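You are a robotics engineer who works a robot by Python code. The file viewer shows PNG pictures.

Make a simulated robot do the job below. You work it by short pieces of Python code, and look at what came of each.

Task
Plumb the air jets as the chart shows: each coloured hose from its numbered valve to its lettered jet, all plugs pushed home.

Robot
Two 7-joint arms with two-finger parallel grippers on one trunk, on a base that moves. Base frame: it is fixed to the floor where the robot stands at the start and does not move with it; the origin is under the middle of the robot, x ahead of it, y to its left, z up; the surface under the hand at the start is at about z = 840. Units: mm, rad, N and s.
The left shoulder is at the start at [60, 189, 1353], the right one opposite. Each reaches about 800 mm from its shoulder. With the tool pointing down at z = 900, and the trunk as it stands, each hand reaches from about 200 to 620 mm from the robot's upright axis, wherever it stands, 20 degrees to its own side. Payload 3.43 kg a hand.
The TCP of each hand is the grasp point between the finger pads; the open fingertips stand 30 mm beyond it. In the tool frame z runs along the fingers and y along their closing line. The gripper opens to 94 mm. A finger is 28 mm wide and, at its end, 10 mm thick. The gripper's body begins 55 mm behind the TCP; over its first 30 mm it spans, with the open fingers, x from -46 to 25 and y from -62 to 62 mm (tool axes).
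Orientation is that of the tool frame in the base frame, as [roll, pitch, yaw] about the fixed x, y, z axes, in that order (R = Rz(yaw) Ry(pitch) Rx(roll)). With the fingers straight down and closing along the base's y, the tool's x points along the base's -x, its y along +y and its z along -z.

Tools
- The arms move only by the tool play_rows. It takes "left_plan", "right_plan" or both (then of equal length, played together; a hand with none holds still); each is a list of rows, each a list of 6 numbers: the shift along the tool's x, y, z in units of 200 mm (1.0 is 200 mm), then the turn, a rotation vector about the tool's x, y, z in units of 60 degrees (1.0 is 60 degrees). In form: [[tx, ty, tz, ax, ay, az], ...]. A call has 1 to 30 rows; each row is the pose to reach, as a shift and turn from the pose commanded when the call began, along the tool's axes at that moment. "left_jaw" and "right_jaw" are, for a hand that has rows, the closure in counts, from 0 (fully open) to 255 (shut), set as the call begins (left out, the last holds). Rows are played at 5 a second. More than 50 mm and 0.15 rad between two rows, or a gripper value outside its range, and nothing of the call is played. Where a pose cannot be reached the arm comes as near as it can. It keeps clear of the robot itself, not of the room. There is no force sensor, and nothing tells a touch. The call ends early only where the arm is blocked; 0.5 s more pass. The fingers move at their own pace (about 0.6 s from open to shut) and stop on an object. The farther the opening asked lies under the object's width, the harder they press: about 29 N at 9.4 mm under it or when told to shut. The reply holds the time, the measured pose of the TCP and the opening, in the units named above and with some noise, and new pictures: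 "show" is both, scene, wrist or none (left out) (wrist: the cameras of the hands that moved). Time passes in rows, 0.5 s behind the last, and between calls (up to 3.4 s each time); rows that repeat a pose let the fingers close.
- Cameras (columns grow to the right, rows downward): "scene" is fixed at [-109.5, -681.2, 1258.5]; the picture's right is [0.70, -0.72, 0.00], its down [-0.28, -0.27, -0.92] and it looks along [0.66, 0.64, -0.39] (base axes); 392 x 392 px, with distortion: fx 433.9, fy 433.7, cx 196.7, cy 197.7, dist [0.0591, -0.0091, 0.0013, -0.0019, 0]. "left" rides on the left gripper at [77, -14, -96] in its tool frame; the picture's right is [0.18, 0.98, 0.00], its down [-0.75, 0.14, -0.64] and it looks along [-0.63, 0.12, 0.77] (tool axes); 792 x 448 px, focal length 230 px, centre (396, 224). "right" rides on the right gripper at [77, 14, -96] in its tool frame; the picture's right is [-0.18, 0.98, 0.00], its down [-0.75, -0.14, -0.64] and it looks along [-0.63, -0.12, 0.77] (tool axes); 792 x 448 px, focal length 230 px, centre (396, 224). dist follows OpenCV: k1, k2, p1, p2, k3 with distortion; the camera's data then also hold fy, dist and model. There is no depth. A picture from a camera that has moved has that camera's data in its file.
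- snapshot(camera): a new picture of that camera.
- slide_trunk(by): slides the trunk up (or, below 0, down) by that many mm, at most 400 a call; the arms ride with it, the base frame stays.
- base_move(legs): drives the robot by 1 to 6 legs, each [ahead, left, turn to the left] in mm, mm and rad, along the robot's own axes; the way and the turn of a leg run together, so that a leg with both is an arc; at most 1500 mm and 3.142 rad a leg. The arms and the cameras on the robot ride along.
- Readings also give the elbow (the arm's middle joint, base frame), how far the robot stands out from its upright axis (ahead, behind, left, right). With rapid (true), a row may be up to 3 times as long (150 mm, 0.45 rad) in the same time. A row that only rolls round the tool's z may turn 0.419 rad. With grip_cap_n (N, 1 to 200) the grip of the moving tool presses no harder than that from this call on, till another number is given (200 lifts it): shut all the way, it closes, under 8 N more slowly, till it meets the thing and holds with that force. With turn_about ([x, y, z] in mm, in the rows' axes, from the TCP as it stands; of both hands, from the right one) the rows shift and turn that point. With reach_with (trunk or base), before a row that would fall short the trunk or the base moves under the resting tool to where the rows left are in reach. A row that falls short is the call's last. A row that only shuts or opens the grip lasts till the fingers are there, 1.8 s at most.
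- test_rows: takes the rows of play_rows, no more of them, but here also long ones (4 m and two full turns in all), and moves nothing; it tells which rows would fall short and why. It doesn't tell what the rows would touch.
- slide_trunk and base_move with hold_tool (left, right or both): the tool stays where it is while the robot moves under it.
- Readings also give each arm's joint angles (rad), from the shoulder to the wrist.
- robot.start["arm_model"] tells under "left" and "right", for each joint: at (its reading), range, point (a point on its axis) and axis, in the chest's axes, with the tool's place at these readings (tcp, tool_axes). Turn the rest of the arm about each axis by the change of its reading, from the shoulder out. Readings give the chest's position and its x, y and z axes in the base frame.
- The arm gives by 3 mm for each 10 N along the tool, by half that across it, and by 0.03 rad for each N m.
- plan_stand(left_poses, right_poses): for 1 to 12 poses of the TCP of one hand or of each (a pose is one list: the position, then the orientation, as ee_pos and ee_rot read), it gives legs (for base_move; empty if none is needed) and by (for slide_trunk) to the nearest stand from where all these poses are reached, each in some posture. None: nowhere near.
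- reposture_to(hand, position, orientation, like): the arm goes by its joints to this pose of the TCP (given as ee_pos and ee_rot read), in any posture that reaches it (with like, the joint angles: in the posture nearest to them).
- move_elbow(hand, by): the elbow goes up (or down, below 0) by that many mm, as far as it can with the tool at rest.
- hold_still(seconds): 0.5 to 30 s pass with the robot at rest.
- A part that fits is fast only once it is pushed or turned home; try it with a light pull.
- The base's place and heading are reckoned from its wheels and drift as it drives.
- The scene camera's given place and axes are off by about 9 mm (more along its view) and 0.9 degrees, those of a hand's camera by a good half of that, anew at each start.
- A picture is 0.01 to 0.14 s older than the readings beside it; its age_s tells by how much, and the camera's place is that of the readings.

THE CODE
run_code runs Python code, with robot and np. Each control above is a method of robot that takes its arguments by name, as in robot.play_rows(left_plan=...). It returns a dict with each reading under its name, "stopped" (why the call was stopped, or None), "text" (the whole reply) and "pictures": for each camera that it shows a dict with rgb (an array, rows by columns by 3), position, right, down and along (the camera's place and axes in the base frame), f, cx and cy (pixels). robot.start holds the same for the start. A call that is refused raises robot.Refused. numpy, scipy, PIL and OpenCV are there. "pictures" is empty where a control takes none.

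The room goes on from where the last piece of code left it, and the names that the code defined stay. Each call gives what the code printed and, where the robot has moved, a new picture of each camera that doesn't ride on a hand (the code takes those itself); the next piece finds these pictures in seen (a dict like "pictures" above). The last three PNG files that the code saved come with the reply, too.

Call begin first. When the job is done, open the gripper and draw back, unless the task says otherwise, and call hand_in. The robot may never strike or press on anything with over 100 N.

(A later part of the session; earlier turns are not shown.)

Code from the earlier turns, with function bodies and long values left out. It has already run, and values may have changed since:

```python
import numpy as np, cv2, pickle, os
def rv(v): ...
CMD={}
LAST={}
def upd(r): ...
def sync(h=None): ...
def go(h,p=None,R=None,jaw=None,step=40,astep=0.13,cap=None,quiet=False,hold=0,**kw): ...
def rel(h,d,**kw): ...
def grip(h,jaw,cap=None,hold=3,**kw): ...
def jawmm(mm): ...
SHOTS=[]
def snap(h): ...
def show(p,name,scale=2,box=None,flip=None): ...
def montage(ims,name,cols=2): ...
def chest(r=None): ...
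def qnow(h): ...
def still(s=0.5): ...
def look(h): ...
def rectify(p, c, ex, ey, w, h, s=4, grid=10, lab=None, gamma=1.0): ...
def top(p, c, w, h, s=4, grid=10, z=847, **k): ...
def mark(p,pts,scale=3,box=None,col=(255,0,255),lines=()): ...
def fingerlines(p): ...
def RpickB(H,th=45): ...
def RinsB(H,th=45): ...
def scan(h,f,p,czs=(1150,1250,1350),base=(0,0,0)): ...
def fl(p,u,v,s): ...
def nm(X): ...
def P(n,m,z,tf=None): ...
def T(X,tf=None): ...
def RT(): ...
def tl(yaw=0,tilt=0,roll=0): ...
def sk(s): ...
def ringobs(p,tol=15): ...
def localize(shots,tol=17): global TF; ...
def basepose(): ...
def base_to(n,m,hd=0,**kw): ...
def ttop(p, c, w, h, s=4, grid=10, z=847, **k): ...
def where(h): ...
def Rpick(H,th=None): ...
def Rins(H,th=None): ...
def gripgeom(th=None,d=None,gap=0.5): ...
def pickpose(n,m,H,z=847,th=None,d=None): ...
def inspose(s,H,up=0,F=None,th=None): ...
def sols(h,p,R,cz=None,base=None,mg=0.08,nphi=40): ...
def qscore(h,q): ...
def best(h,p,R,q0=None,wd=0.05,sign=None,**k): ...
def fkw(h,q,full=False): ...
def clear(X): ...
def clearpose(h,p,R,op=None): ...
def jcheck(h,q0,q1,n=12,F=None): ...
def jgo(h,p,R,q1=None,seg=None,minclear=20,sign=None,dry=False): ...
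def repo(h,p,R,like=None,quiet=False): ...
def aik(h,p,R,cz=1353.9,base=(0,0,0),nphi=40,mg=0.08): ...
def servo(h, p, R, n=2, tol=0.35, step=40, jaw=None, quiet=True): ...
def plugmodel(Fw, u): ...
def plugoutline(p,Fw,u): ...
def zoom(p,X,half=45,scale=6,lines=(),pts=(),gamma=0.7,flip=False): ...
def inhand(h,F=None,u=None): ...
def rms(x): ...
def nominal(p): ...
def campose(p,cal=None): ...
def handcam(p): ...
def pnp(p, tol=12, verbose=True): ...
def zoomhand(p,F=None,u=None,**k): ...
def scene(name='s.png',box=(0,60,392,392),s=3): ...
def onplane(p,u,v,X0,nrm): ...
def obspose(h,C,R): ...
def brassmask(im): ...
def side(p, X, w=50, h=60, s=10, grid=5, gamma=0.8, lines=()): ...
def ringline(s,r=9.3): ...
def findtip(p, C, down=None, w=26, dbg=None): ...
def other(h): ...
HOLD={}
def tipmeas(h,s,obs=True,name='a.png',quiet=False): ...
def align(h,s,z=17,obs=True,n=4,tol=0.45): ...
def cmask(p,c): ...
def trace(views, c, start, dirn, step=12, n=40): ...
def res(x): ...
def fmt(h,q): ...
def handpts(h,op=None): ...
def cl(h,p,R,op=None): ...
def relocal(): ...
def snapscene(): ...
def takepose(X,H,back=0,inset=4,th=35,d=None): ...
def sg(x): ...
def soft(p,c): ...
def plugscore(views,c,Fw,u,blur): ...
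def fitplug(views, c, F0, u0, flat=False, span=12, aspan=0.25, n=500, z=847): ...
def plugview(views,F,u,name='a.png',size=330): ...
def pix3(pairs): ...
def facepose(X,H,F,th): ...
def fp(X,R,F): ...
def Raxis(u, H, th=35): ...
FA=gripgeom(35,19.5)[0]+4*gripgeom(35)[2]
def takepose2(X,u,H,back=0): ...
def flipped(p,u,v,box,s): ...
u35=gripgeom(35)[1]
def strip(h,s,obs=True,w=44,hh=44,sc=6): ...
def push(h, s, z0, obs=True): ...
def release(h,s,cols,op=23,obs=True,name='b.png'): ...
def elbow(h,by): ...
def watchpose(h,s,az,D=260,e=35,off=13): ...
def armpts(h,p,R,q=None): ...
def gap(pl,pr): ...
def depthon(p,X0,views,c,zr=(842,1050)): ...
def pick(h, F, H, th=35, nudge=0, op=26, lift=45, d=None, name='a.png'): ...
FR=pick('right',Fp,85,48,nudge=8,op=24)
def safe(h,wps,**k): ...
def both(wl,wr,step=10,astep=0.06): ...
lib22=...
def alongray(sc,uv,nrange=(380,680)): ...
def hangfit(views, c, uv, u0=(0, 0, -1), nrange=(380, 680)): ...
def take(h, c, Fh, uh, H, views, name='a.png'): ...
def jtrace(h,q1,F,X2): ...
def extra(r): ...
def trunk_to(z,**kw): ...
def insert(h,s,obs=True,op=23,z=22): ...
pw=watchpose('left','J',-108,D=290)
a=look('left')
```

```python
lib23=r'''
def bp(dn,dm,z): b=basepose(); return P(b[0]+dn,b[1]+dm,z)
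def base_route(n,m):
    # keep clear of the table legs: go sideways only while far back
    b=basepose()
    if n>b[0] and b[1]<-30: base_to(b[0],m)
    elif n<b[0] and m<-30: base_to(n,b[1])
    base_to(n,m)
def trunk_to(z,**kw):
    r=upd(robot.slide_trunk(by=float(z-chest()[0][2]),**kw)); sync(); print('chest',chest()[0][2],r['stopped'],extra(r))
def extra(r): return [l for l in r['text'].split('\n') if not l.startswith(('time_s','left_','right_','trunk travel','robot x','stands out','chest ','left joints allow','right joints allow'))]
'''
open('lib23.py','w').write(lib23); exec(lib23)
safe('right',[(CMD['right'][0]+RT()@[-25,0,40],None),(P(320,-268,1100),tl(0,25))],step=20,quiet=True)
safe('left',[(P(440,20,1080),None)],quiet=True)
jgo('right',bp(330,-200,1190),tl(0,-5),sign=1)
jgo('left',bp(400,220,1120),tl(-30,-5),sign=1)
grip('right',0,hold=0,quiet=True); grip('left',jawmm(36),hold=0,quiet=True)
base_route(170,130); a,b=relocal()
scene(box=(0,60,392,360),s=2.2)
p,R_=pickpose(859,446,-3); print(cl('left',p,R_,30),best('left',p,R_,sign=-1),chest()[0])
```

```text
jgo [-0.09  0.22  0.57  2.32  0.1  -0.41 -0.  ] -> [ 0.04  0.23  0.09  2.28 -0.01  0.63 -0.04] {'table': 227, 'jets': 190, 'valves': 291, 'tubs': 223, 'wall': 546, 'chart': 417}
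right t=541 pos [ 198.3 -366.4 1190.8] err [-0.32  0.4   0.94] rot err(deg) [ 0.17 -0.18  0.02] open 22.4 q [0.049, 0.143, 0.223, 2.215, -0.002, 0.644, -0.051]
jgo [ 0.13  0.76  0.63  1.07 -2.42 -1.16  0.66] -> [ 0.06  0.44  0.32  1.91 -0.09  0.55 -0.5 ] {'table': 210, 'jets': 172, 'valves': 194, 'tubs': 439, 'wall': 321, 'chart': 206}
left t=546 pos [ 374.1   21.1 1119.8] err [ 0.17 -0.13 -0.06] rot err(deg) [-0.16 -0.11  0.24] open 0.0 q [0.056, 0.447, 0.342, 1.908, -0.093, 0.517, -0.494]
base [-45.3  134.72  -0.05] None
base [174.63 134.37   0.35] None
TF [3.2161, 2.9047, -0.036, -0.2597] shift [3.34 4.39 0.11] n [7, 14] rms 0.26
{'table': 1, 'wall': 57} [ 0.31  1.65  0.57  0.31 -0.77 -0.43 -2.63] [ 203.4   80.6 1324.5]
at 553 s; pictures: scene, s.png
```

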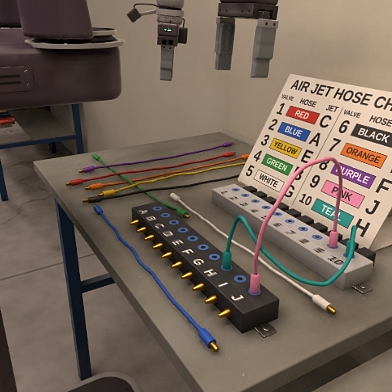

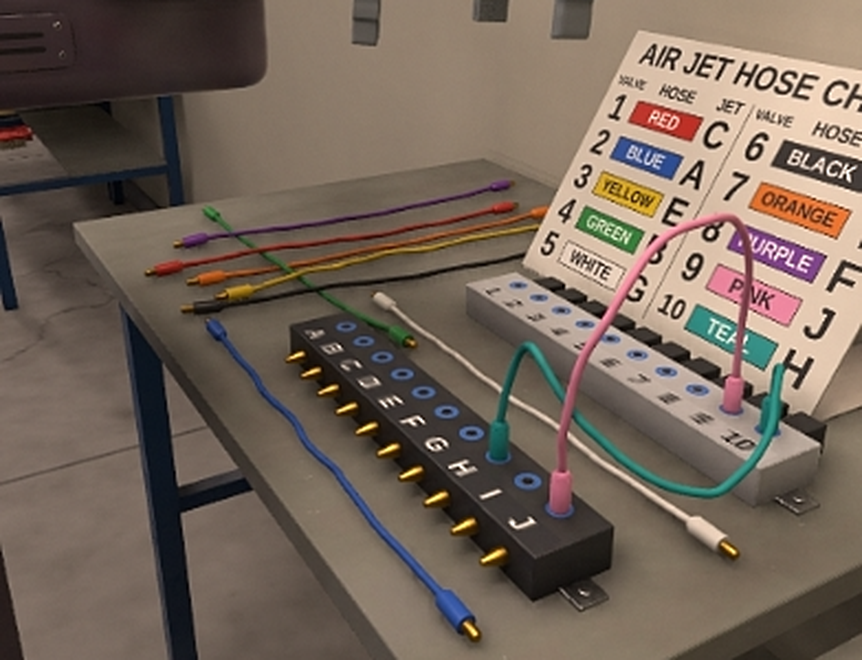

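```python
trunk_to(1285)
p,R_=pickpose(852,446,-3); jgo('left',p+[0,0,60],R_,sign=-1)
a=look('left'); Fp,up=fitplug([a],'purple',(850,444,847),(1,0,0),flat=True,span=20)
montage([ttop(a,[845,444],100,100,5,10),show(a,'a.png',1.1,(100,0,792,448))],'a.png')
```

```text
chest 1286.8 None []
jgo [ 0.05  0.45  0.35  1.9  -0.1   0.52 -0.49] -> [ 0.31  1.08  1.04  0.41 -0.78 -0.43 -2.63] {'table': 61, 'jets': 311, 'valves': 276, 'tubs': 728, 'wall': 63, 'chart': 169}
left t=558 pos [908.4 226.1 927.6] err [ 0.63  0.19 -1.54] rot err(deg) [-0.18  0.05 -0.31] open 36.0 q [0.325, 1.035, 1.068, 0.431, -0.806, -0.442, -2.611]
purple face [848.56 448.73 847.  ] axis [1.   0.05 0.  ] heading 2.6 score 2.00 [np.float32(2.0)]
at 559 s; pictures: scene, a.png
```

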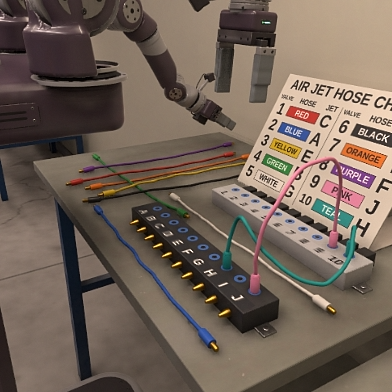

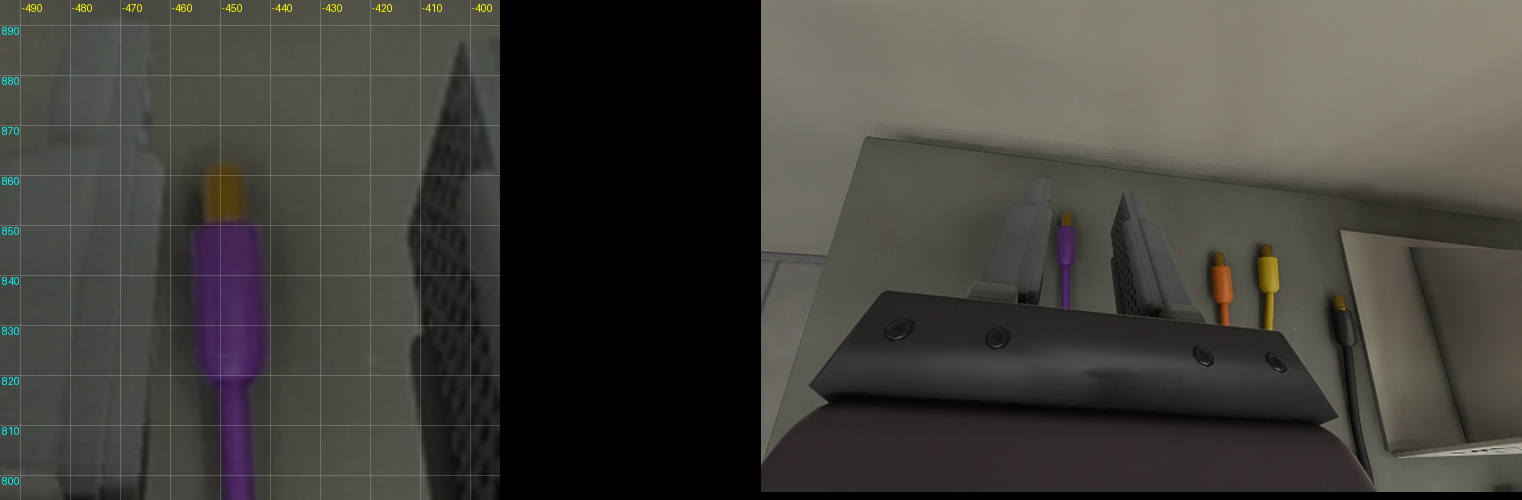

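```python
FL=pick('left',Fp+[0.5,0,0],2.6,35,op=30,d=19)
def Rhold(beta=40,H=-80):
    # left hand: insertion orientation tipped so that the hose leaves toward the robot
    return rv(RT()@np.array([0,-1.,0])*np.radians(90-beta))@Rins(H)
safe('left',[fp((770,440,1030),Rpick(0,45),FL)],step=20)
trunk_to(1400); print(where('left'),where('right'))
p,R_=fp((660,330,1300),Rhold(),FL); q1=best('left',p,R_,sign=-1,wd=0.05); print(q1); jtrace('left',q1,FL,np.array([344,447,847]))
```

```text
left t=562 pos [903.5 225.3 868.2] err [-0.81 -0.79 -1.14] rot err(deg) [0.2  0.19 0.18] open 29.8 q [0.284, 1.29, 1.03, 0.204, -0.553, -0.377, -2.763]
left t=566 pos [905.  225.4 914.8] err [ 0.69 -0.69  0.46] rot err(deg) [-0.08  0.01  0.01] open 0.0 q [0.286, 1.061, 1.147, 0.318, -0.555, -0.384, -2.759]
left t=569 pos [ 830.7  238.4 1057.3] err [ 0.42  0.   -0.67] rot err(deg) [-0.12  0.11  0.18] open 0.0 q [0.326, 0.262, 1.232, 1.056, -0.951, -0.284, -2.443]
chest 1400.1 None []
[ 738.75  441.22 1179.14] [ 502.82  -72.3  1272.34]
[ 0.52  0.14  0.64  1.95 -1.44 -1.   -0.55]
[ 768.  439. 1152.] d 522.0 z [ 0.7  -0.   -0.71] y [ 0. -1.  0.]
[ 763.  428. 1176.] d 533.0 z [ 0.73 -0.08 -0.67] y [ 0.12 -0.96  0.25]
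[ 753.  413. 1199.] d 541.0 z [ 0.75 -0.18 -0.64] y [ 0.23 -0.84  0.5 ]
[ 737.  396. 1224.] d 547.0 z [ 0.75 -0.27 -0.6 ] y [ 0.32 -0.64  0.7 ]
[ 716.  375. 1248.] d 552.0 z [ 0.74 -0.37 -0.56] y [ 0.42 -0.38  0.82]
[ 691.  352. 1273.] d 558.0 z [ 0.72 -0.47 -0.51] y [ 0.53 -0.1   0.84]
[ 660.  327. 1300.] d 565.0 z [ 0.69 -0.57 -0.45] y [0.63 0.17 0.75]
at 571 s; pictures: scene, a.png
```

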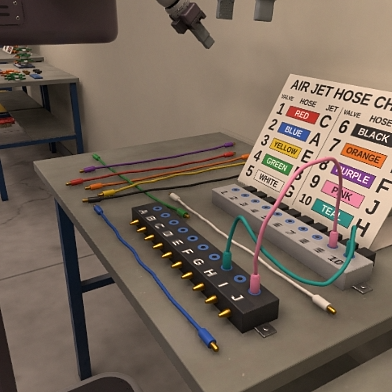

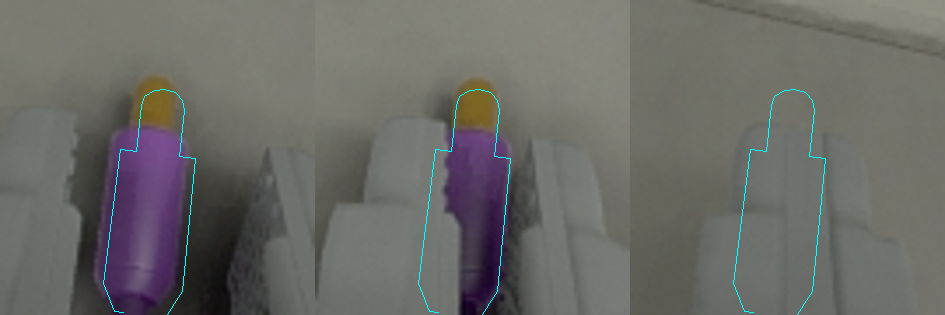

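```python
print([ (s['open'],T(s['tcp'][0]).round(1).tolist()) for s in SHOTS[-3:]], T(pickpose(849,448.7,2.6,d=19)[0]))
trunk_to(1270)
p,R_=pickpose(849,448,2.6); grip('left',jawmm(34),hold=0,quiet=True); safe('left',[(p+[0,0,50],R_)],step=20)
a=look('left'); Fp,up=fitplug([a],'purple',(849,448,847),(1,0,0),flat=True,span=20)
montage([ttop(a,[845,444],100,100,5,10),ttop(SHOTS[-4],[840,449],60,60,8,10),ttop(SHOTS[-3],[840,449],60,60,8,10)],'a.png',3)
```

```text
[(29.8, [812.7, 446.3, 868.0]), (12.5, [812.4, 447.1, 870.3]), (0.0, [814.2, 446.8, 914.5])] [813.49 447.09 869.18]
chest 1271.1 None []
left t=576 pos [905.6 224.8 917.4] err [ 1.11 -0.51 -1.74] rot err(deg) [ 0.15 -0.04  0.12] open 34.0 q [0.283, 1.016, 1.194, 0.286, -0.585, -0.36, -2.728]
purple face [851.54 444.73 847.  ] axis [1.   0.02 0.  ] heading 1.2 score 2.03 [np.float32(2.03)]
at 577 s; pictures: scene, a.png
```

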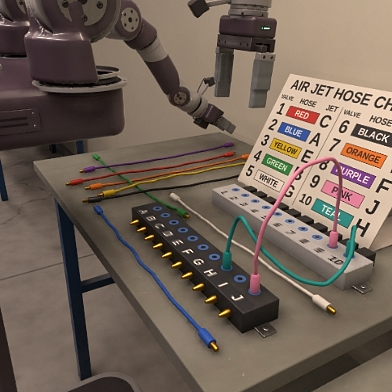

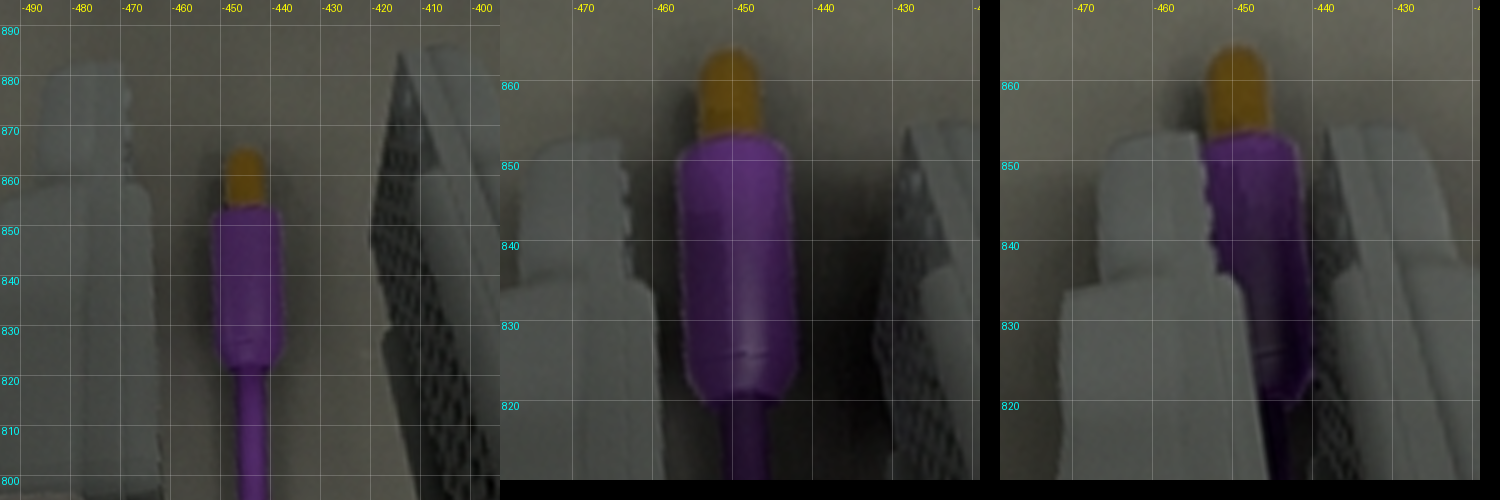

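```python
lib20=r'''
def pick(h,F,H,th=35,nudge=0,op=26,lift=45,d=None,name='a.png',press=1.3,c=None):
    p,R=pickpose(F[0],F[1],H,th=th,d=d); go(h,p+[0,0,24],R,jaw=jawmm(op),step=15,quiet=True,hold=1)
    go(h,p+[0,0,8],R,step=6,quiet=True,hold=1); uh=np.array([np.cos(np.radians(H)),np.sin(np.radians(H)),0]); Ft,u,_=gripgeom(th,d)
    if c:
        a=look(h); a=dict(a); hc=campose(handcam(a)); t,Rm=CMD[h]; a['fix']=(t+Rm@hc[0],Rm@hc[1],hc[2])
        F2,_=fitplug([a],c,(F[0],F[1],847),uh,flat=True,span=3,aspan=0.05,n=60); e=(F2-np.array([F[0],F[1],847]))@uh+0.7
        if abs(e)<5: p=p+RT()@uh*e
    if nudge:
        p=p+RT()@(nudge*np.array([-uh[1],uh[0],0])); go(h,p+[0,0,8],R,step=4,quiet=True)
    go(h,p-[0,0,press],R,step=3,hold=1,quiet=True); a=look(h)
    grip(h,255,cap=200,hold=4,quiet=True); b=look(h)
    rel(h,[0,0,10],step=4,quiet=True); rel(h,[0,0,lift-10],step=12,quiet=True); cc=look(h)
    montage([zoomhand(s,Ft,u,scale=3.5) for s in (a,b,cc)],name,3)
    print('pick',[(s['open'],(RT().T@(s['tcp'][0]-p)).round(1).tolist()) for s in (a,b,cc)])
    if cc['open']<10: raise RuntimeError('lost the plug')
    return Ft
'''
open('lib20.py','w').write(lib20); exec(lib20)
FL=pick('left',Fp,1.2,35,op=28,d=18.5,c='purple')
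```

```text
purple face [850.24 444.8  847.  ] axis [1.   0.03 0.  ] heading 2.0 score 2.08 [np.float32(2.08)]
pick [(27.8, [2.1, -0.8, -1.1]), (12.5, [1.0, -0.6, -0.0]), (12.5, [0.9, -0.1, 41.9])]
at 585 s; pictures: scene, a.png
```

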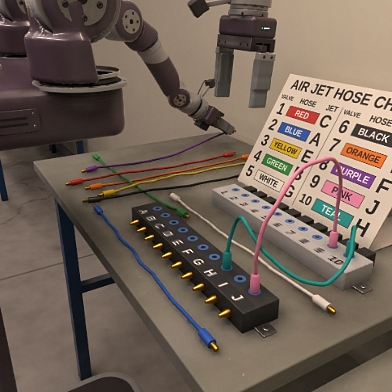

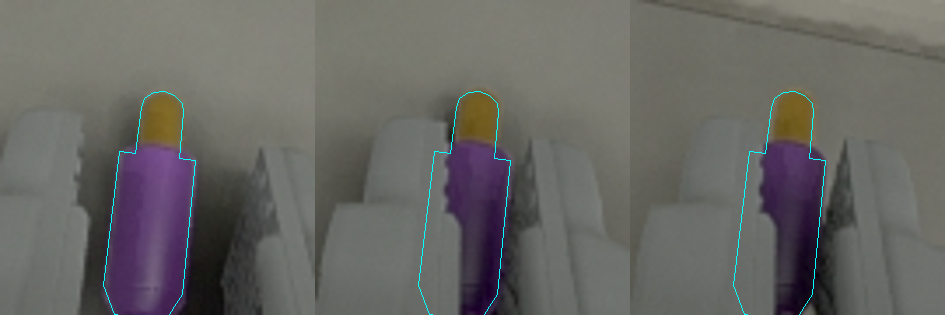

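```python
safe('left',[fp((770,440,1030),Rpick(0,45),FL)],step=20,quiet=True)
trunk_to(1405)
p,R_=fp((660,330,1350),Rhold(),FL); q1=best('left',p,R_,sign=-1,wd=0.05); jgo('left',p,R_,q1,seg=6); still(2)
print(LAST['r']['left_opening']); scene(box=(0,0,392,300),s=2.2)
```

```text
chest 1404.6 None []
jgo [ 0.33  0.25  1.22  1.07 -0.95 -0.28 -2.45] -> [ 0.52  0.07  0.53  2.   -1.52 -0.99 -0.39] {'table': 320, 'jets': 491, 'valves': 423, 'tubs': 858, 'wall': 144, 'chart': 261}
left t=597 pos [ 702.5  180.3 1369.9] err [-0.6  -0.67  0.36] rot err(deg) [ 0.17  0.13 -0.28] open 12.4 q [0.529, 0.037, 0.585, 1.969, -1.541, -0.991, -0.38]
12.4
at 599 s; pictures: scene, s.png
```

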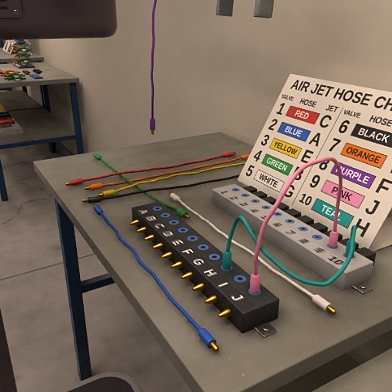

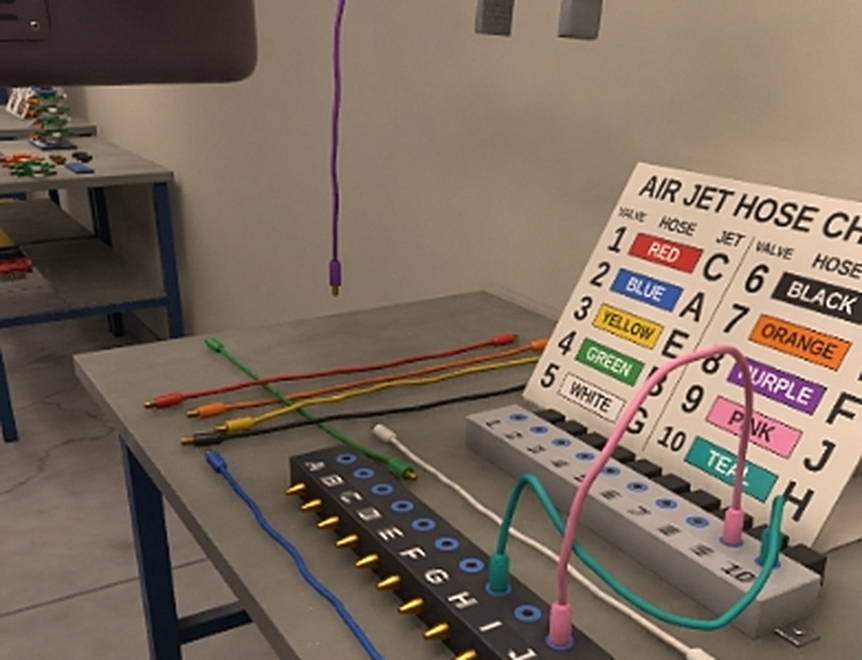

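```python
base_route(30,-60); relocal()
safe('left',[fp((600,40,1345),Rhold(),FL)],step=8); 
grip('right',jawmm(70),hold=0,quiet=True)
p,R_=takepose2((485,40,955),(0,0,-1),15,100); q1=best('right',p,R_,q0=np.array([-.6,.8,.6,1.8,0.3,-.8,0]),sign=-1,wd=0.1)
safe('right',[(P(370,-60,1200),tl(10,0))],quiet=True); jgo('right',p,R_,q1)
still(1); a=pnp(snap('right')); sc=snapscene()
montage([show(sc,'a.png',2,(40,0,392,280)),show(a,'a.png',1.25,(150,0,650,448),flip=1)],'a.png')
```

```text
base [ 27.85 127.21   0.27] None
base [ 34.86 -56.86   0.33] None
TF [1.7911, 1.1949, -0.0405, -0.2601] shift [-1.51 -1.89 -0.  ] n [6, 5] rms 0.16
left t=612 pos [ 569.3  -87.8 1363.2] err [ 0.12 -1.97 -1.34] rot err(deg) [ 0.2   0.17 -0.11] open 12.4 q [0.129, 0.154, 0.585, 1.794, -1.218, -0.768, -0.361]
jgo [-0.59  0.43  0.31  2.02  0.    0.38  0.42] -> [-0.94  1.06  0.65  1.63  0.55 -0.77  0.17] {'table': 119, 'jets': 81, 'valves': 176, 'tubs': 378, 'wall': 470, 'chart': 315}
right t=618 pos [363.1 -84.4 990.2] err [ 0.51  0.69 -0.8 ] rot err(deg) [-0.08  0.11  0.06] open 69.7 q [-0.935, 1.072, 0.593, 1.669, 0.543, -0.766, 0.173]
pnp right rings [6, 4, 5, 2, 3, 1, 0] shift [-0.44 -0.33  0.97] [-0.11  0.01 -0.15] rms px 0.05
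at 619 s; pictures: scene, a.png
```

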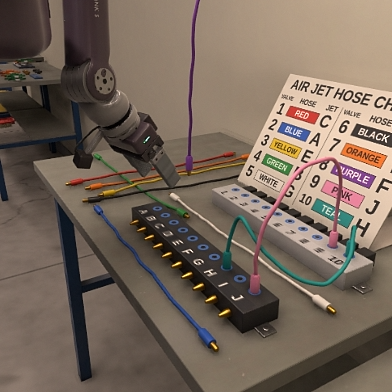

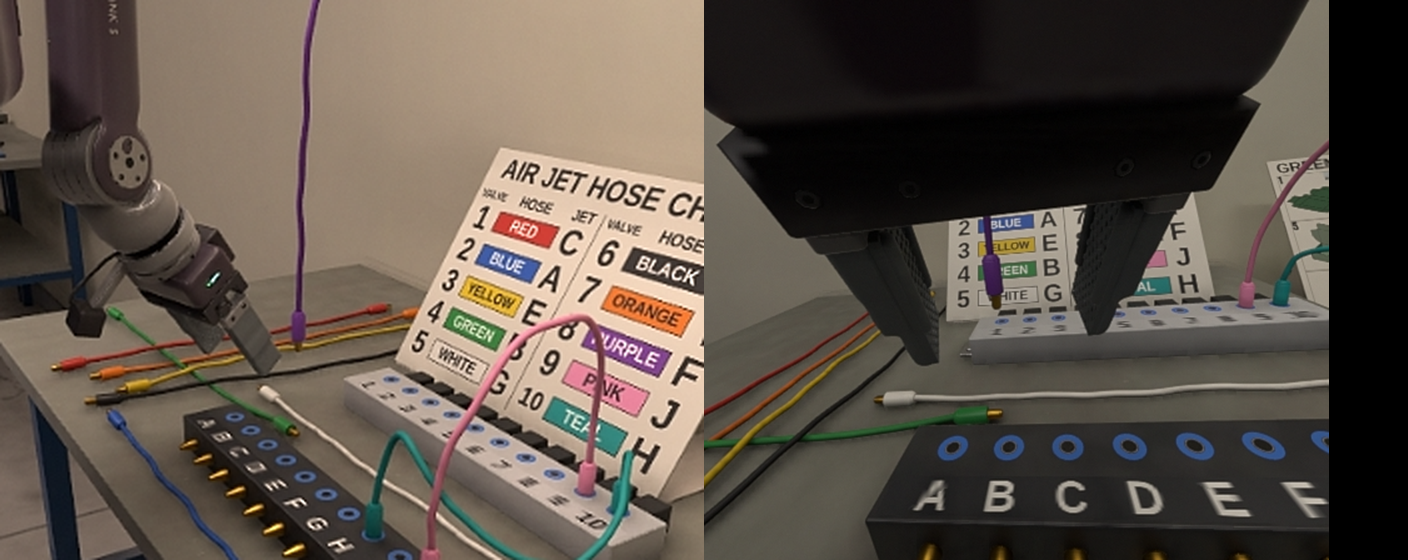

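```python
Fh,uh=hangfit([a,sc],'purple',(40+298/2,342/2))
Fh,uh=take('right','purple',Fh,uh,22,[a,sc])
```

```text
purple face [462.25  36.71 961.33] axis [ 0.03  0.06 -1.  ] heading 64.9 score 2.44 [np.float32(1.59), np.float32(0.85)]
purple face [470.92  39.2  958.54] axis [-0.24 -0.07 -0.97] heading -163.1 score 3.93 [np.float32(1.74), np.float32(2.0), np.float32(0.2)]
Traceback (most recent call last):
  File "code95", line 3, in <module>
    Fh,uh=take('right','purple',Fh,uh,22,[a,sc])
          ~~~~^^^^^^^^^^^^^^^^^^^^^^^^^^^^^^^^^^
RuntimeError: plug moved
at 621 s; pictures: scene, a.png
```

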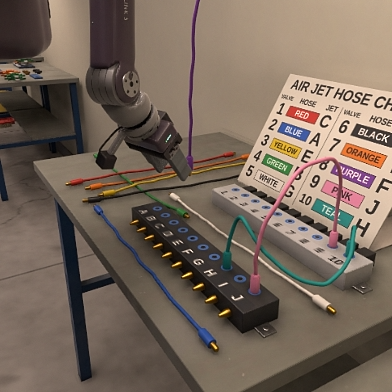

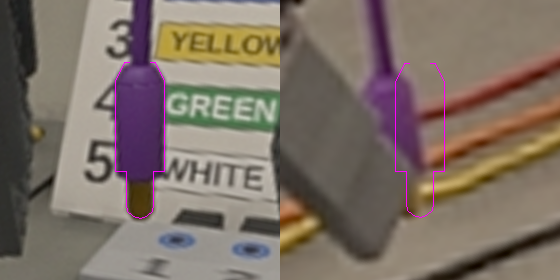

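```python
lib22=lib22.replace("b=pnp(look(h),verbose=False); sc=snapscene(); F2,u2","b=pnp(look(h),verbose=False); sc=views[-1]; F2,u2").replace("safe(h,[takepose2(F2,u2,H,0)]","if abs(np.degrees(np.arccos(u2@uh)))>9: montage(ims,name); raise RuntimeError('axis differs')\n    safe(h,[takepose2(F2,u2,H,0)]"); exec(lib22); open('lib22.py','w').write(lib22)
b=pnp(look('right')); b2=pnp(look('right'))
F1,u1=fitplug([b,sc],'purple',(462,37,961),(0,0,-1),span=5); F2,u2=fitplug([a,b2,sc],'purple',(462,37,961),(0,0,-1),span=5)
plugview([a,b,b2,sc],F2,u2,size=280)
```

```text
pnp right rings [0, 1, 2, 3, 4, 5] shift [-0.29  0.12 -0.38] [-0.17  0.07 -0.38] rms px 0.36
pnp right rings [0, 1, 2, 3, 4, 5] shift [-0.3   0.18 -0.38] [-0.18  0.07 -0.39] rms px 0.37
purple face [461.78  35.67 961.95] axis [-0.03 -0.01 -1.  ] heading -159.0 score 2.57 [np.float32(1.72), np.float32(0.85)]
purple face [462.74  36.41 961.26] axis [ 0.04  0.03 -1.  ] heading 39.5 score 3.77 [np.float32(1.41), np.float32(1.54), np.float32(0.81)]
at 622 s; pictures: scene, a.png
```

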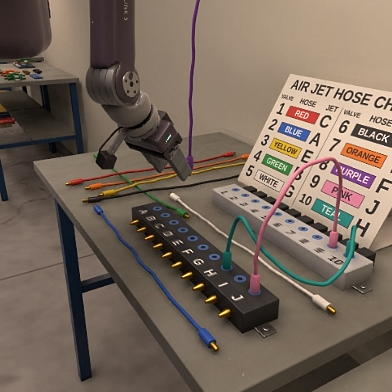

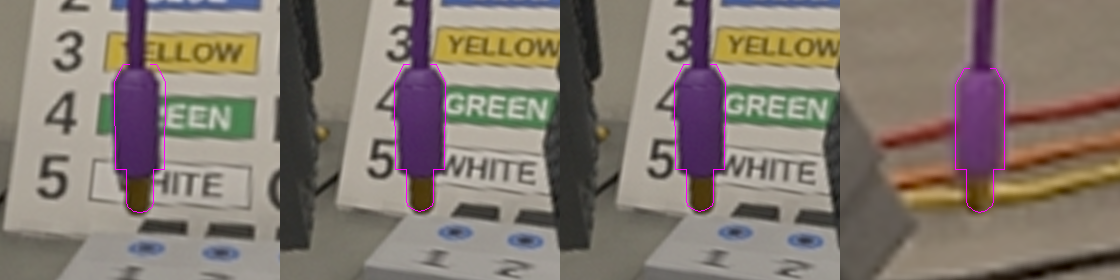

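```python
Fh=np.array([463.3,36.2,961.4]); uh=np.array([0,0,-1.])
safe('right',[takepose2(Fh,uh,22,0)],jaw=jawmm(40),step=8,quiet=True); still()
grip('right',255,cap=200,hold=5); b=look('right'); ims=[zoomhand(b,FA,u35,scale=4)]
assert LAST['r']['right_opening']>10
both([fp((610,10,1230),Rhold(55),FL),fp((610,-40,1100),Rins(-80),FL)],[fp((420,-30,1000),Rins(10),FA),fp((390,-60,1020),Rins(0),FA)],step=12)
ims.append(show(snapscene(),'a.png',2,(40,0,392,330))); montage(ims,'a.png')
```

```text
right t=626 pos [442.3 -87.6 998.3] err [ 1.52 -2.37  0.9 ] rot err(deg) [-0.17 -0.03  0.27] open 12.3 q [-0.754, 1.105, 0.497, 1.539, 0.372, -0.611, -0.003]
left t=632 pos [ 584.9 -171.1 1135.3] err [2.02 1.16 0.3 ] rot err(deg) [0.05 0.02 0.2 ] open 12.4 q [-0.073, 1.114, 0.094, 1.288, -2.171, -0.738, 1.045]
right t=632 pos [ 345.4 -152.6 1056.5] err [-0.27 -0.18  0.5 ] rot err(deg) [-0.03  0.53  0.14] open 12.2 q [-0.855, 0.81, 0.656, 1.92, 0.658, -0.785, 0.258]
at 632 s; pictures: scene, a.png
```

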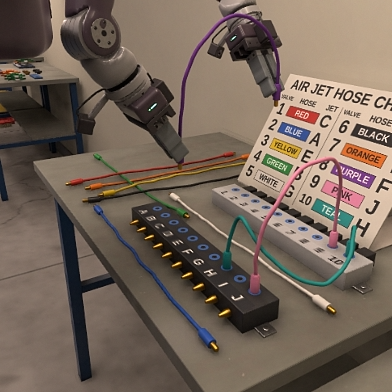

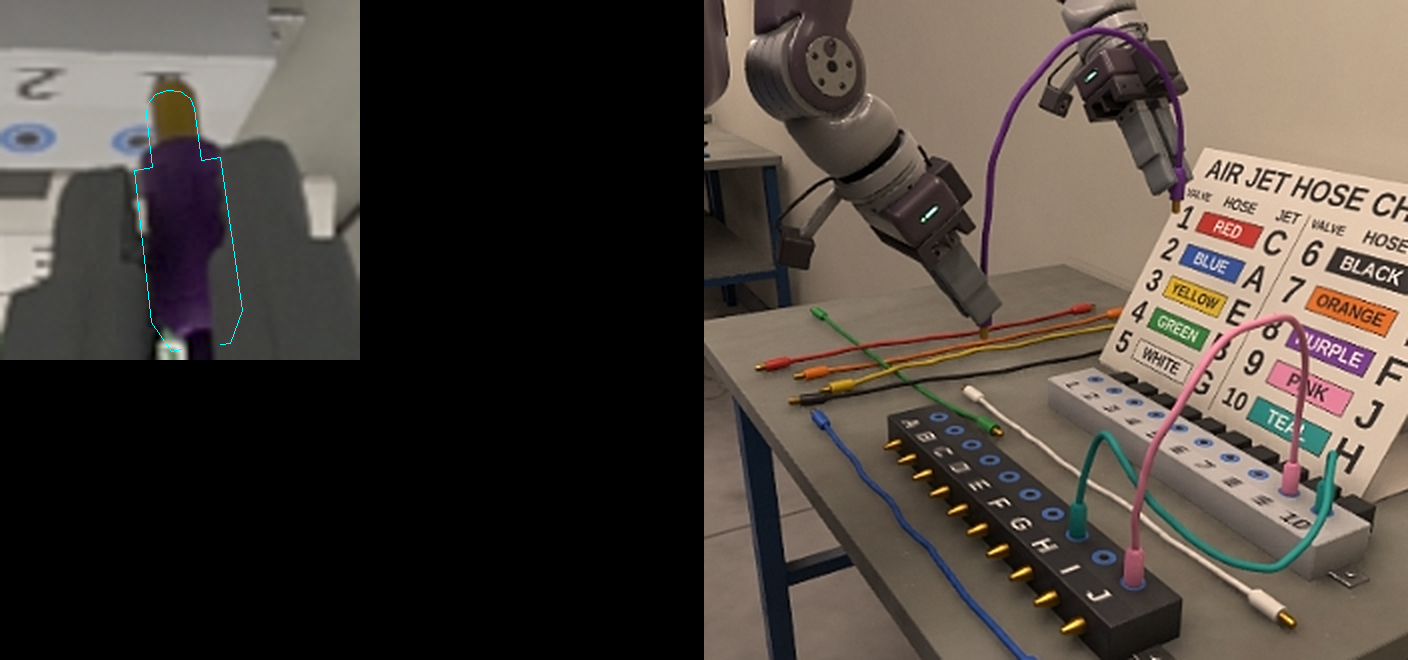

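```python
def tovalve(s,FLh,FRh,mr,hr=8,tr=26,zr=1020,nr=420,cz=1310,H=-80):
    dz=chest()[0][2]-cz
    if dz>20:
        both([fp((605,sk(s)[1]+100,1000+dz),Rins(H),FLh)],[fp((nr,mr+40,zr+dz),tl(hr,tr+5),FRh)],step=15); trunk_to(cz)
    both([fp(sk(s)+[0,0,70],Rins(H),FLh),fp(sk(s)+[0,0,28],Rins(H),FLh)],[fp((nr,mr,zr),tl(hr,tr),FRh)],step=10)
    HOLD.clear(); HOLD['C']=FLh+9.5*u35
    off,msg=tipmeas('left',s)
    montage([show(snapscene(),'b.png',1.6,(100,0,392,330)),show(SHOTS[-2],'b.png',1.6,(220,0,620,330),flip=1)],'b.png')
tovalve(8,FL,FA,-130)
```

```text
left t=634 pos [ 566.  -223.4 1127.9] err [ 1.88 -0.1  -2.3 ] rot err(deg) [ 0.16 -0.04  0.18] open 12.4 q [-0.182, 1.133, 0.094, 1.269, -2.126, -0.684, 1.1]
right t=634 pos [ 369.3 -191.1 1153.5] err [0.29 0.82 1.12] rot err(deg) [ 0.22 -0.02 -0.1 ] open 12.2 q [-0.593, 0.464, 0.553, 2.169, 0.424, -0.583, 0.044]
chest 1312.9 None []
left t=640 pos [ 534.7 -319.6  940.2] err [ 0.17 -0.69 -0.3 ] rot err(deg) [ 0.05 -0.03  0.06] open 12.4 q [-0.377, 1.503, 0.028, 0.918, -2.11, -0.606, 1.272]
right t=640 pos [ 363.3 -231.6 1057.6] err [ 1.3  -0.62 -0.8 ] rot err(deg) [-0.11  0.17  0.1 ] open 12.2 q [-0.421, 0.419, 0.597, 2.149, 0.281, -0.475, 0.003]
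face offset n,m,z [-1.01 -1.77 29.65] 2 views, miss 0.1, in hand [0.28 1.22 0.08] rings [4, 5]
at 641 s; pictures: scene, a.png, b.png
```

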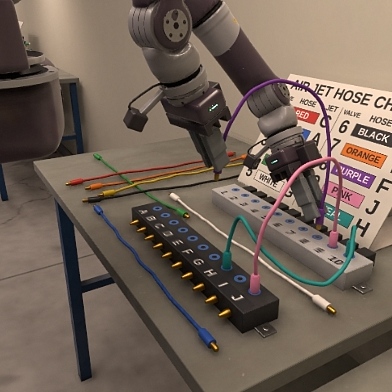

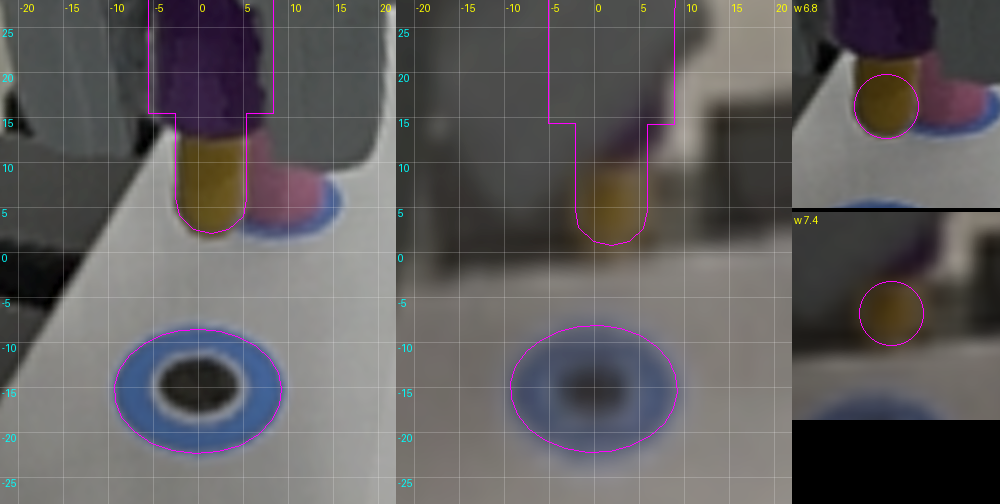

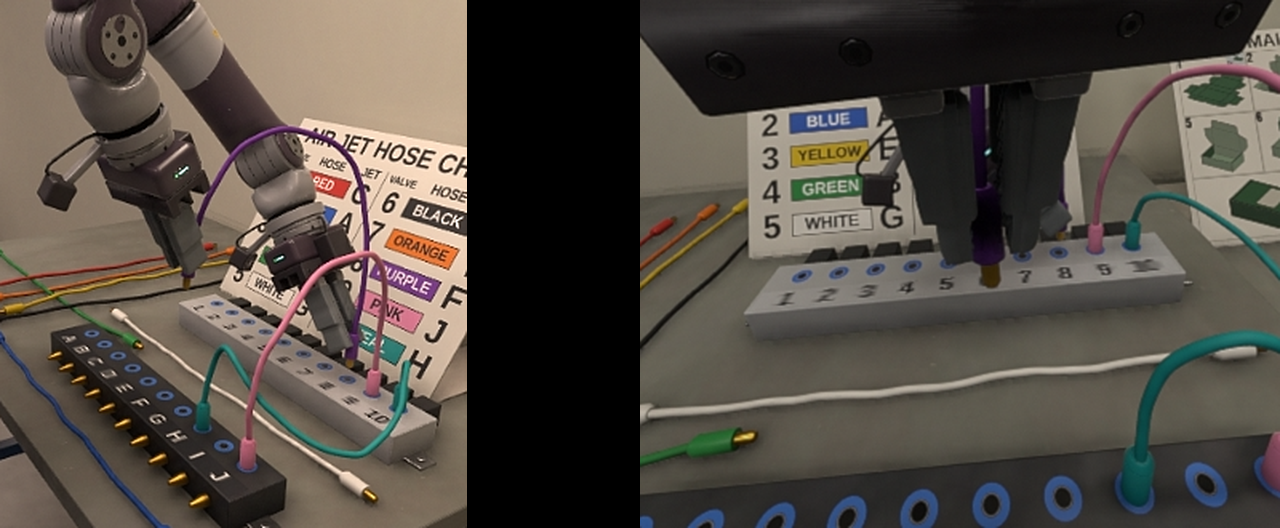

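```python
ok=insert('left',8); os.remove('a.png')
```

```text
face offset n,m,z [-0.85 -2.07 29.64] 2 views, miss 0.1, in hand [0.01 1.34 0.26] rings [4, 6]
face offset n,m,z [ 0.23 -0.44 20.67] own view only rings [4, 5]
push 8 ok aim:face ['12.0:12.8', '9.0:9.4', '6.0:8.1', '2.0:4.4', '-2.0:2.9', '-4.5:-1.5', '-6.5:-2.2', '-8.0:-2.3', '-8.0:-2.3', '1.2:-0.9', '-7.3:-2.1', '-2.0:-1.6']
at 656 s; pictures: scene, b.png
```

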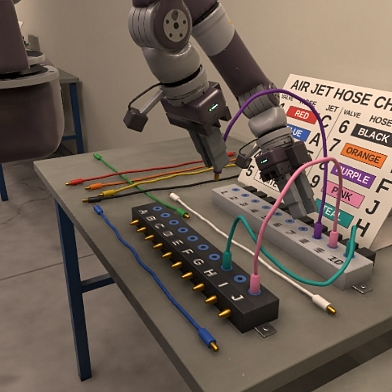

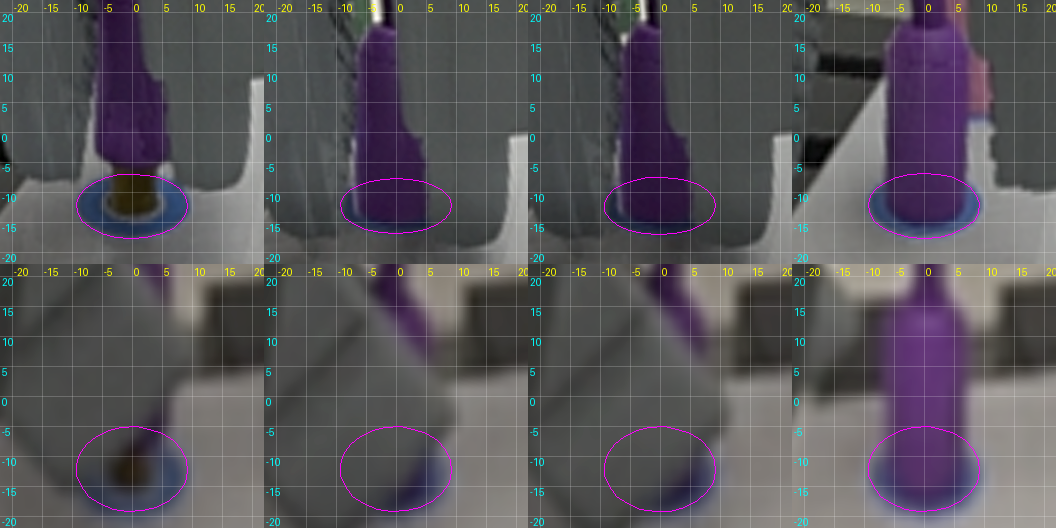

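```python
def tojet(s,FRh,th=35,az=-100,D=275,H=0,pre=()):
    safe('left',[(CMD['left'][0]+RT()@[0,80,70],None)],step=20,quiet=True); grip('left',255,hold=0,quiet=True)
    pw=watchpose('left',s,az,D=D); safe('left',[(pw[0]+RT()@[40,40,20],pw[1])],quiet=True)
    safe('right',list(pre)+[fp(sk(s)+[0,0,70],Rins(H,th),FRh),fp(sk(s)+[0,0,29],Rins(H,th),FRh)],step=10)
    safe('left',[pw])
    HOLD.clear(); HOLD['th']=th; HOLD['C']=FRh+9.5*gripgeom(th)[1]
    return tipmeas('right',s)
tojet('F',FA)
```

```text
right t=662 pos [ 341.4 -213.7  941.4] err [ 0.68 -0.67 -1.1 ] rot err(deg) [-0.28 -0.05  0.3 ] open 12.2 q [-0.627, 0.817, 0.836, 1.84, 0.44, -0.92, 0.251]
left t=664 pos [ 415.  -128.6 1028.1] err [0.24 0.83 1.27] rot err(deg) [-0.06 -0.28  0.47] open 0.0 q [-0.052, 0.803, 0.456, 1.691, -1.89, -0.773, 0.269]
face offset n,m,z [-0.   -1.68 26.32] 2 views, miss 0.5, in hand [4.29 0.68 0.33] rings [8, 7]
at 664 s; pictures: scene, a.png
```

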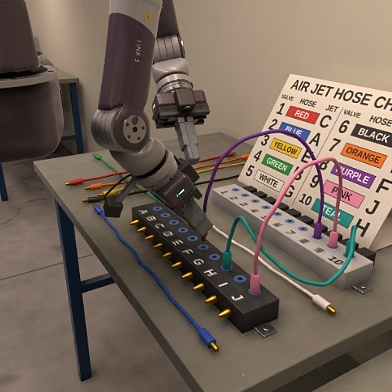

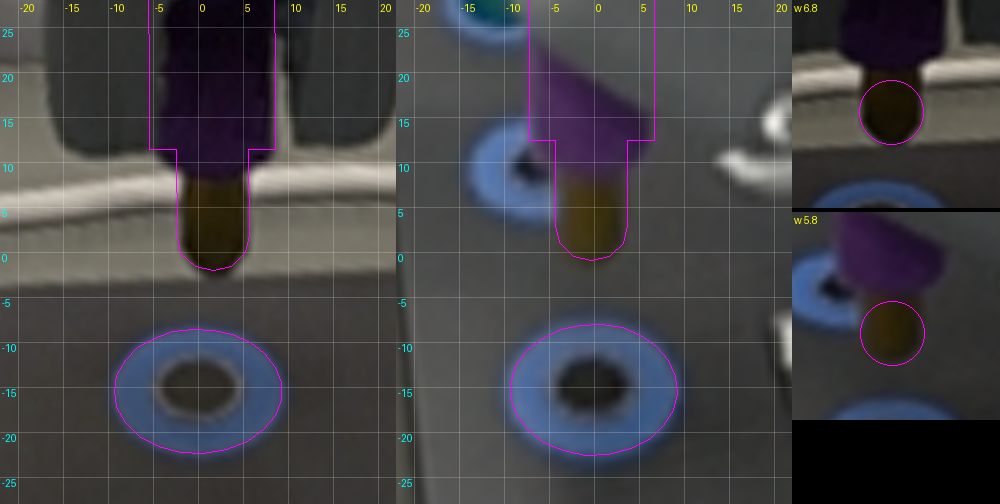

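```python
ok=insert('right','F'); os.remove('a.png')
```

```text
face offset n,m,z [-0.   -1.71 26.32] 2 views, miss 0.3, in hand [4.32 0.66 0.3 ] rings [8, 7]
face offset n,m,z [ 0.99  0.27 23.41] 2 views, miss 0.6, in hand [ 3.1   0.71 -0.51] rings [8, 7]
face offset n,m,z [-0.15  0.38 23.07] 2 views, miss 0.0, in hand [ 3.26  0.61 -0.86] rings [8, 7]
push F ok aim:face ['12.0:12.1', '9.0:9.7', '6.0:7.0', '2.0:3.9', '-2.0:0.1', '-4.5:-0.4', '-4.5:-0.4', '3.1:1.1', '-5.4:-0.5', '-0.1:0.4']
at 678 s; pictures: scene, b.png
```

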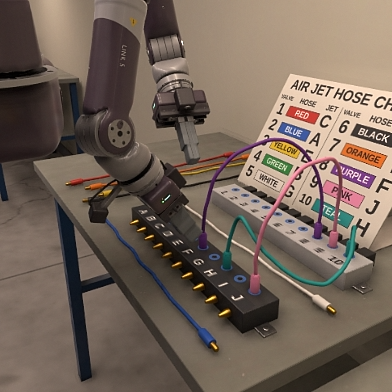

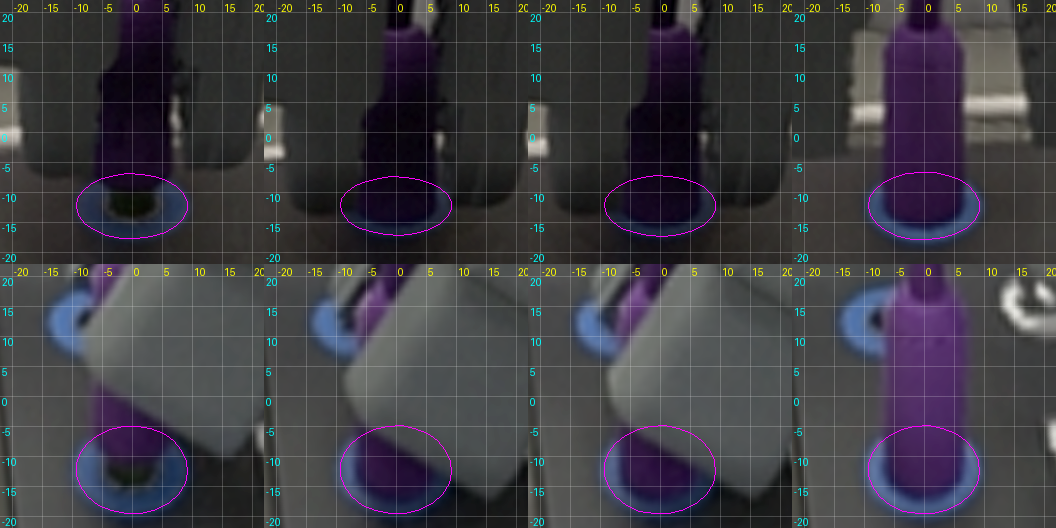

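```python
def park():
    X=where('right'); safe('right',[(CMD['right'][0]+RT()@[-25,0,40],None),(P(335,X[1],1100),tl(0,25))],step=20,quiet=True)
    safe('left',[(CMD['left'][0]+RT()@[0,90,50],None)],quiet=True)
    jgo('right',bp(300,-200,1230),tl(0,-0),sign=1)
    jgo('left',bp(400,260,1130),tl(-30,-5),sign=1)
    grip('right',0,hold=0,quiet=True); grip('left',jawmm(36),hold=0,quiet=True)
def prep_far(c,n,m,base,H=0,cz=1290):
    base_route(*base); relocal()
    if abs(chest()[0][2]-cz)>15: trunk_to(cz)
    p,R_=pickpose(n,m,H); print(cl('left',p,R_,30)); jgo('left',p+[0,0,60],R_,sign=-1)
    a=look('left'); Fp,up=fitplug([a],c,(n,m,847),(np.cos(np.radians(H)),np.sin(np.radians(H)),0),flat=True,span=20)
    montage([ttop(a,[Fp[0]-10,Fp[1]],100,100,4.5,10),show(a,'a.png',1,(100,0,792,448))],'a.png')
    return Fp,np.degrees(np.arctan2(up[1],up[0]))
print(chest()[0]); park()
Fp,Hp=prep_far('orange',803,318,(150,10))
```

```text
[  20.8  -61.8 1314.1]
right hand would fall short: row 1, 2 (row 1: the arm would meet the robot's body; short by 24.0 mm and 0.0 rad; the last pose is in reach with the trunk moved by 50.0 mm; with reach_with the robot looks for a place from which the rows are in reach)
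Traceback (most recent call last):
  File "code102", line 15, in <module>
    print(chest()[0]); park()
                       ~~~~^^
  File "code102", line 3, in park
    X=where('right'); safe('right',[(CMD['right'][0]+RT()@[-25,0,40],None),(P(335,X[1],1100),tl(0,25))],step=20,quiet=True)
                      ~~~~^^^^^^^^^^^^^^^^^^^^^^^^^^^^^^^^^^^^^^^^^^^^^^^^^^^^^^^^^^^^^^^^^^^^^^^^^^^^^^^^^^^^^^^^^^^^^^^^^
RuntimeError: not in reach
at 678 s; pictures: scene
```

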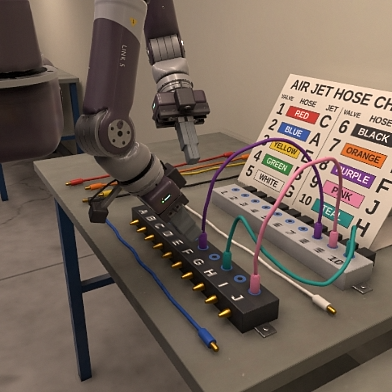

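```python
def park():
    safe('left',[(CMD['left'][0]+RT()@[0,100,30],None)],quiet=True)
    trunk_to(chest()[0][2]+60)
    X=where('right'); w=[(P(X[0],X[1],X[2]+50),tl(0,25)),(P(X[0]+10,X[1],1150),tl(0,18))]; safe('right',w,step=20,quiet=True)
    jgo('right',bp(320,-200,1280),tl(0,0),sign=1)
    jgo('left',bp(400,260,1190),tl(-30,-5),sign=1)
    grip('right',0,hold=0,quiet=True); grip('left',jawmm(36),hold=0,quiet=True)
park()
Fp,Hp=prep_far('orange',803,318,(150,10),cz=1310)
```

```text
chest 1369.6 None []
jgo [-0.53  0.36  0.38  2.32  0.69 -0.25 -0.16] -> [ 0.05 -0.05  0.29  2.23  0.    0.67 -0.05] {'table': 278, 'jets': 240, 'valves': 296, 'tubs': 361, 'wall': 476, 'chart': 396}
right t=686 pos [ 279.2 -337.4 1279.4] err [-0.89 -0.82 -0.56] rot err(deg) [-0.24 -0.11  0.03] open 22.5 q [0.04, 0.061, 0.068, 2.344, -0.003, 0.665, -0.033]
jgo [ 0.22  0.74  0.37  1.76 -2.19 -0.87  0.33] -> [ 0.16  0.4   0.32  1.88 -0.1   0.61 -0.61] {'table': 248, 'jets': 210, 'valves': 218, 'tubs': 517, 'wall': 323, 'chart': 229}
left t=690 pos [ 476.2   88.  1192.2] err [0.48 0.63 2.24] rot err(deg) [ 0.05  0.09 -0.1 ] open 0.0 q [0.175, 0.464, 0.201, 1.941, -0.099, 0.607, -0.62]
base [34.26  4.67  0.18] None
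base [149.21  16.02   0.24] None
TF [4.8299, 3.5525, -0.3821, -0.2608] shift [ 2.88  2.03 -0.34] n [7, 11] rms 0.57
chest 1310.8 None []
{'table': 1}
jgo [ 0.17  0.46  0.21  1.94 -0.1   0.61 -0.62] -> [ 0.28  1.07  1.18  0.35 -0.55 -0.46 -2.81] {'table': 61, 'jets': 277, 'valves': 166, 'tubs': 677, 'wall': 106, 'chart': 80}
left t=702 pos [829.1 114.  928.2] err [ 0.34  1.24 -0.59] rot err(deg) [ 0.17  0.43 -0.05] open 36.1 q [0.286, 1.047, 1.194, 0.361, -0.559, -0.457, -2.803]
orange face [826.79 317.45 847.  ] axis [1.   0.01 0.  ] heading 0.4 score 1.99 [np.float32(1.99)]
at 702 s; pictures: scene, a.png
```

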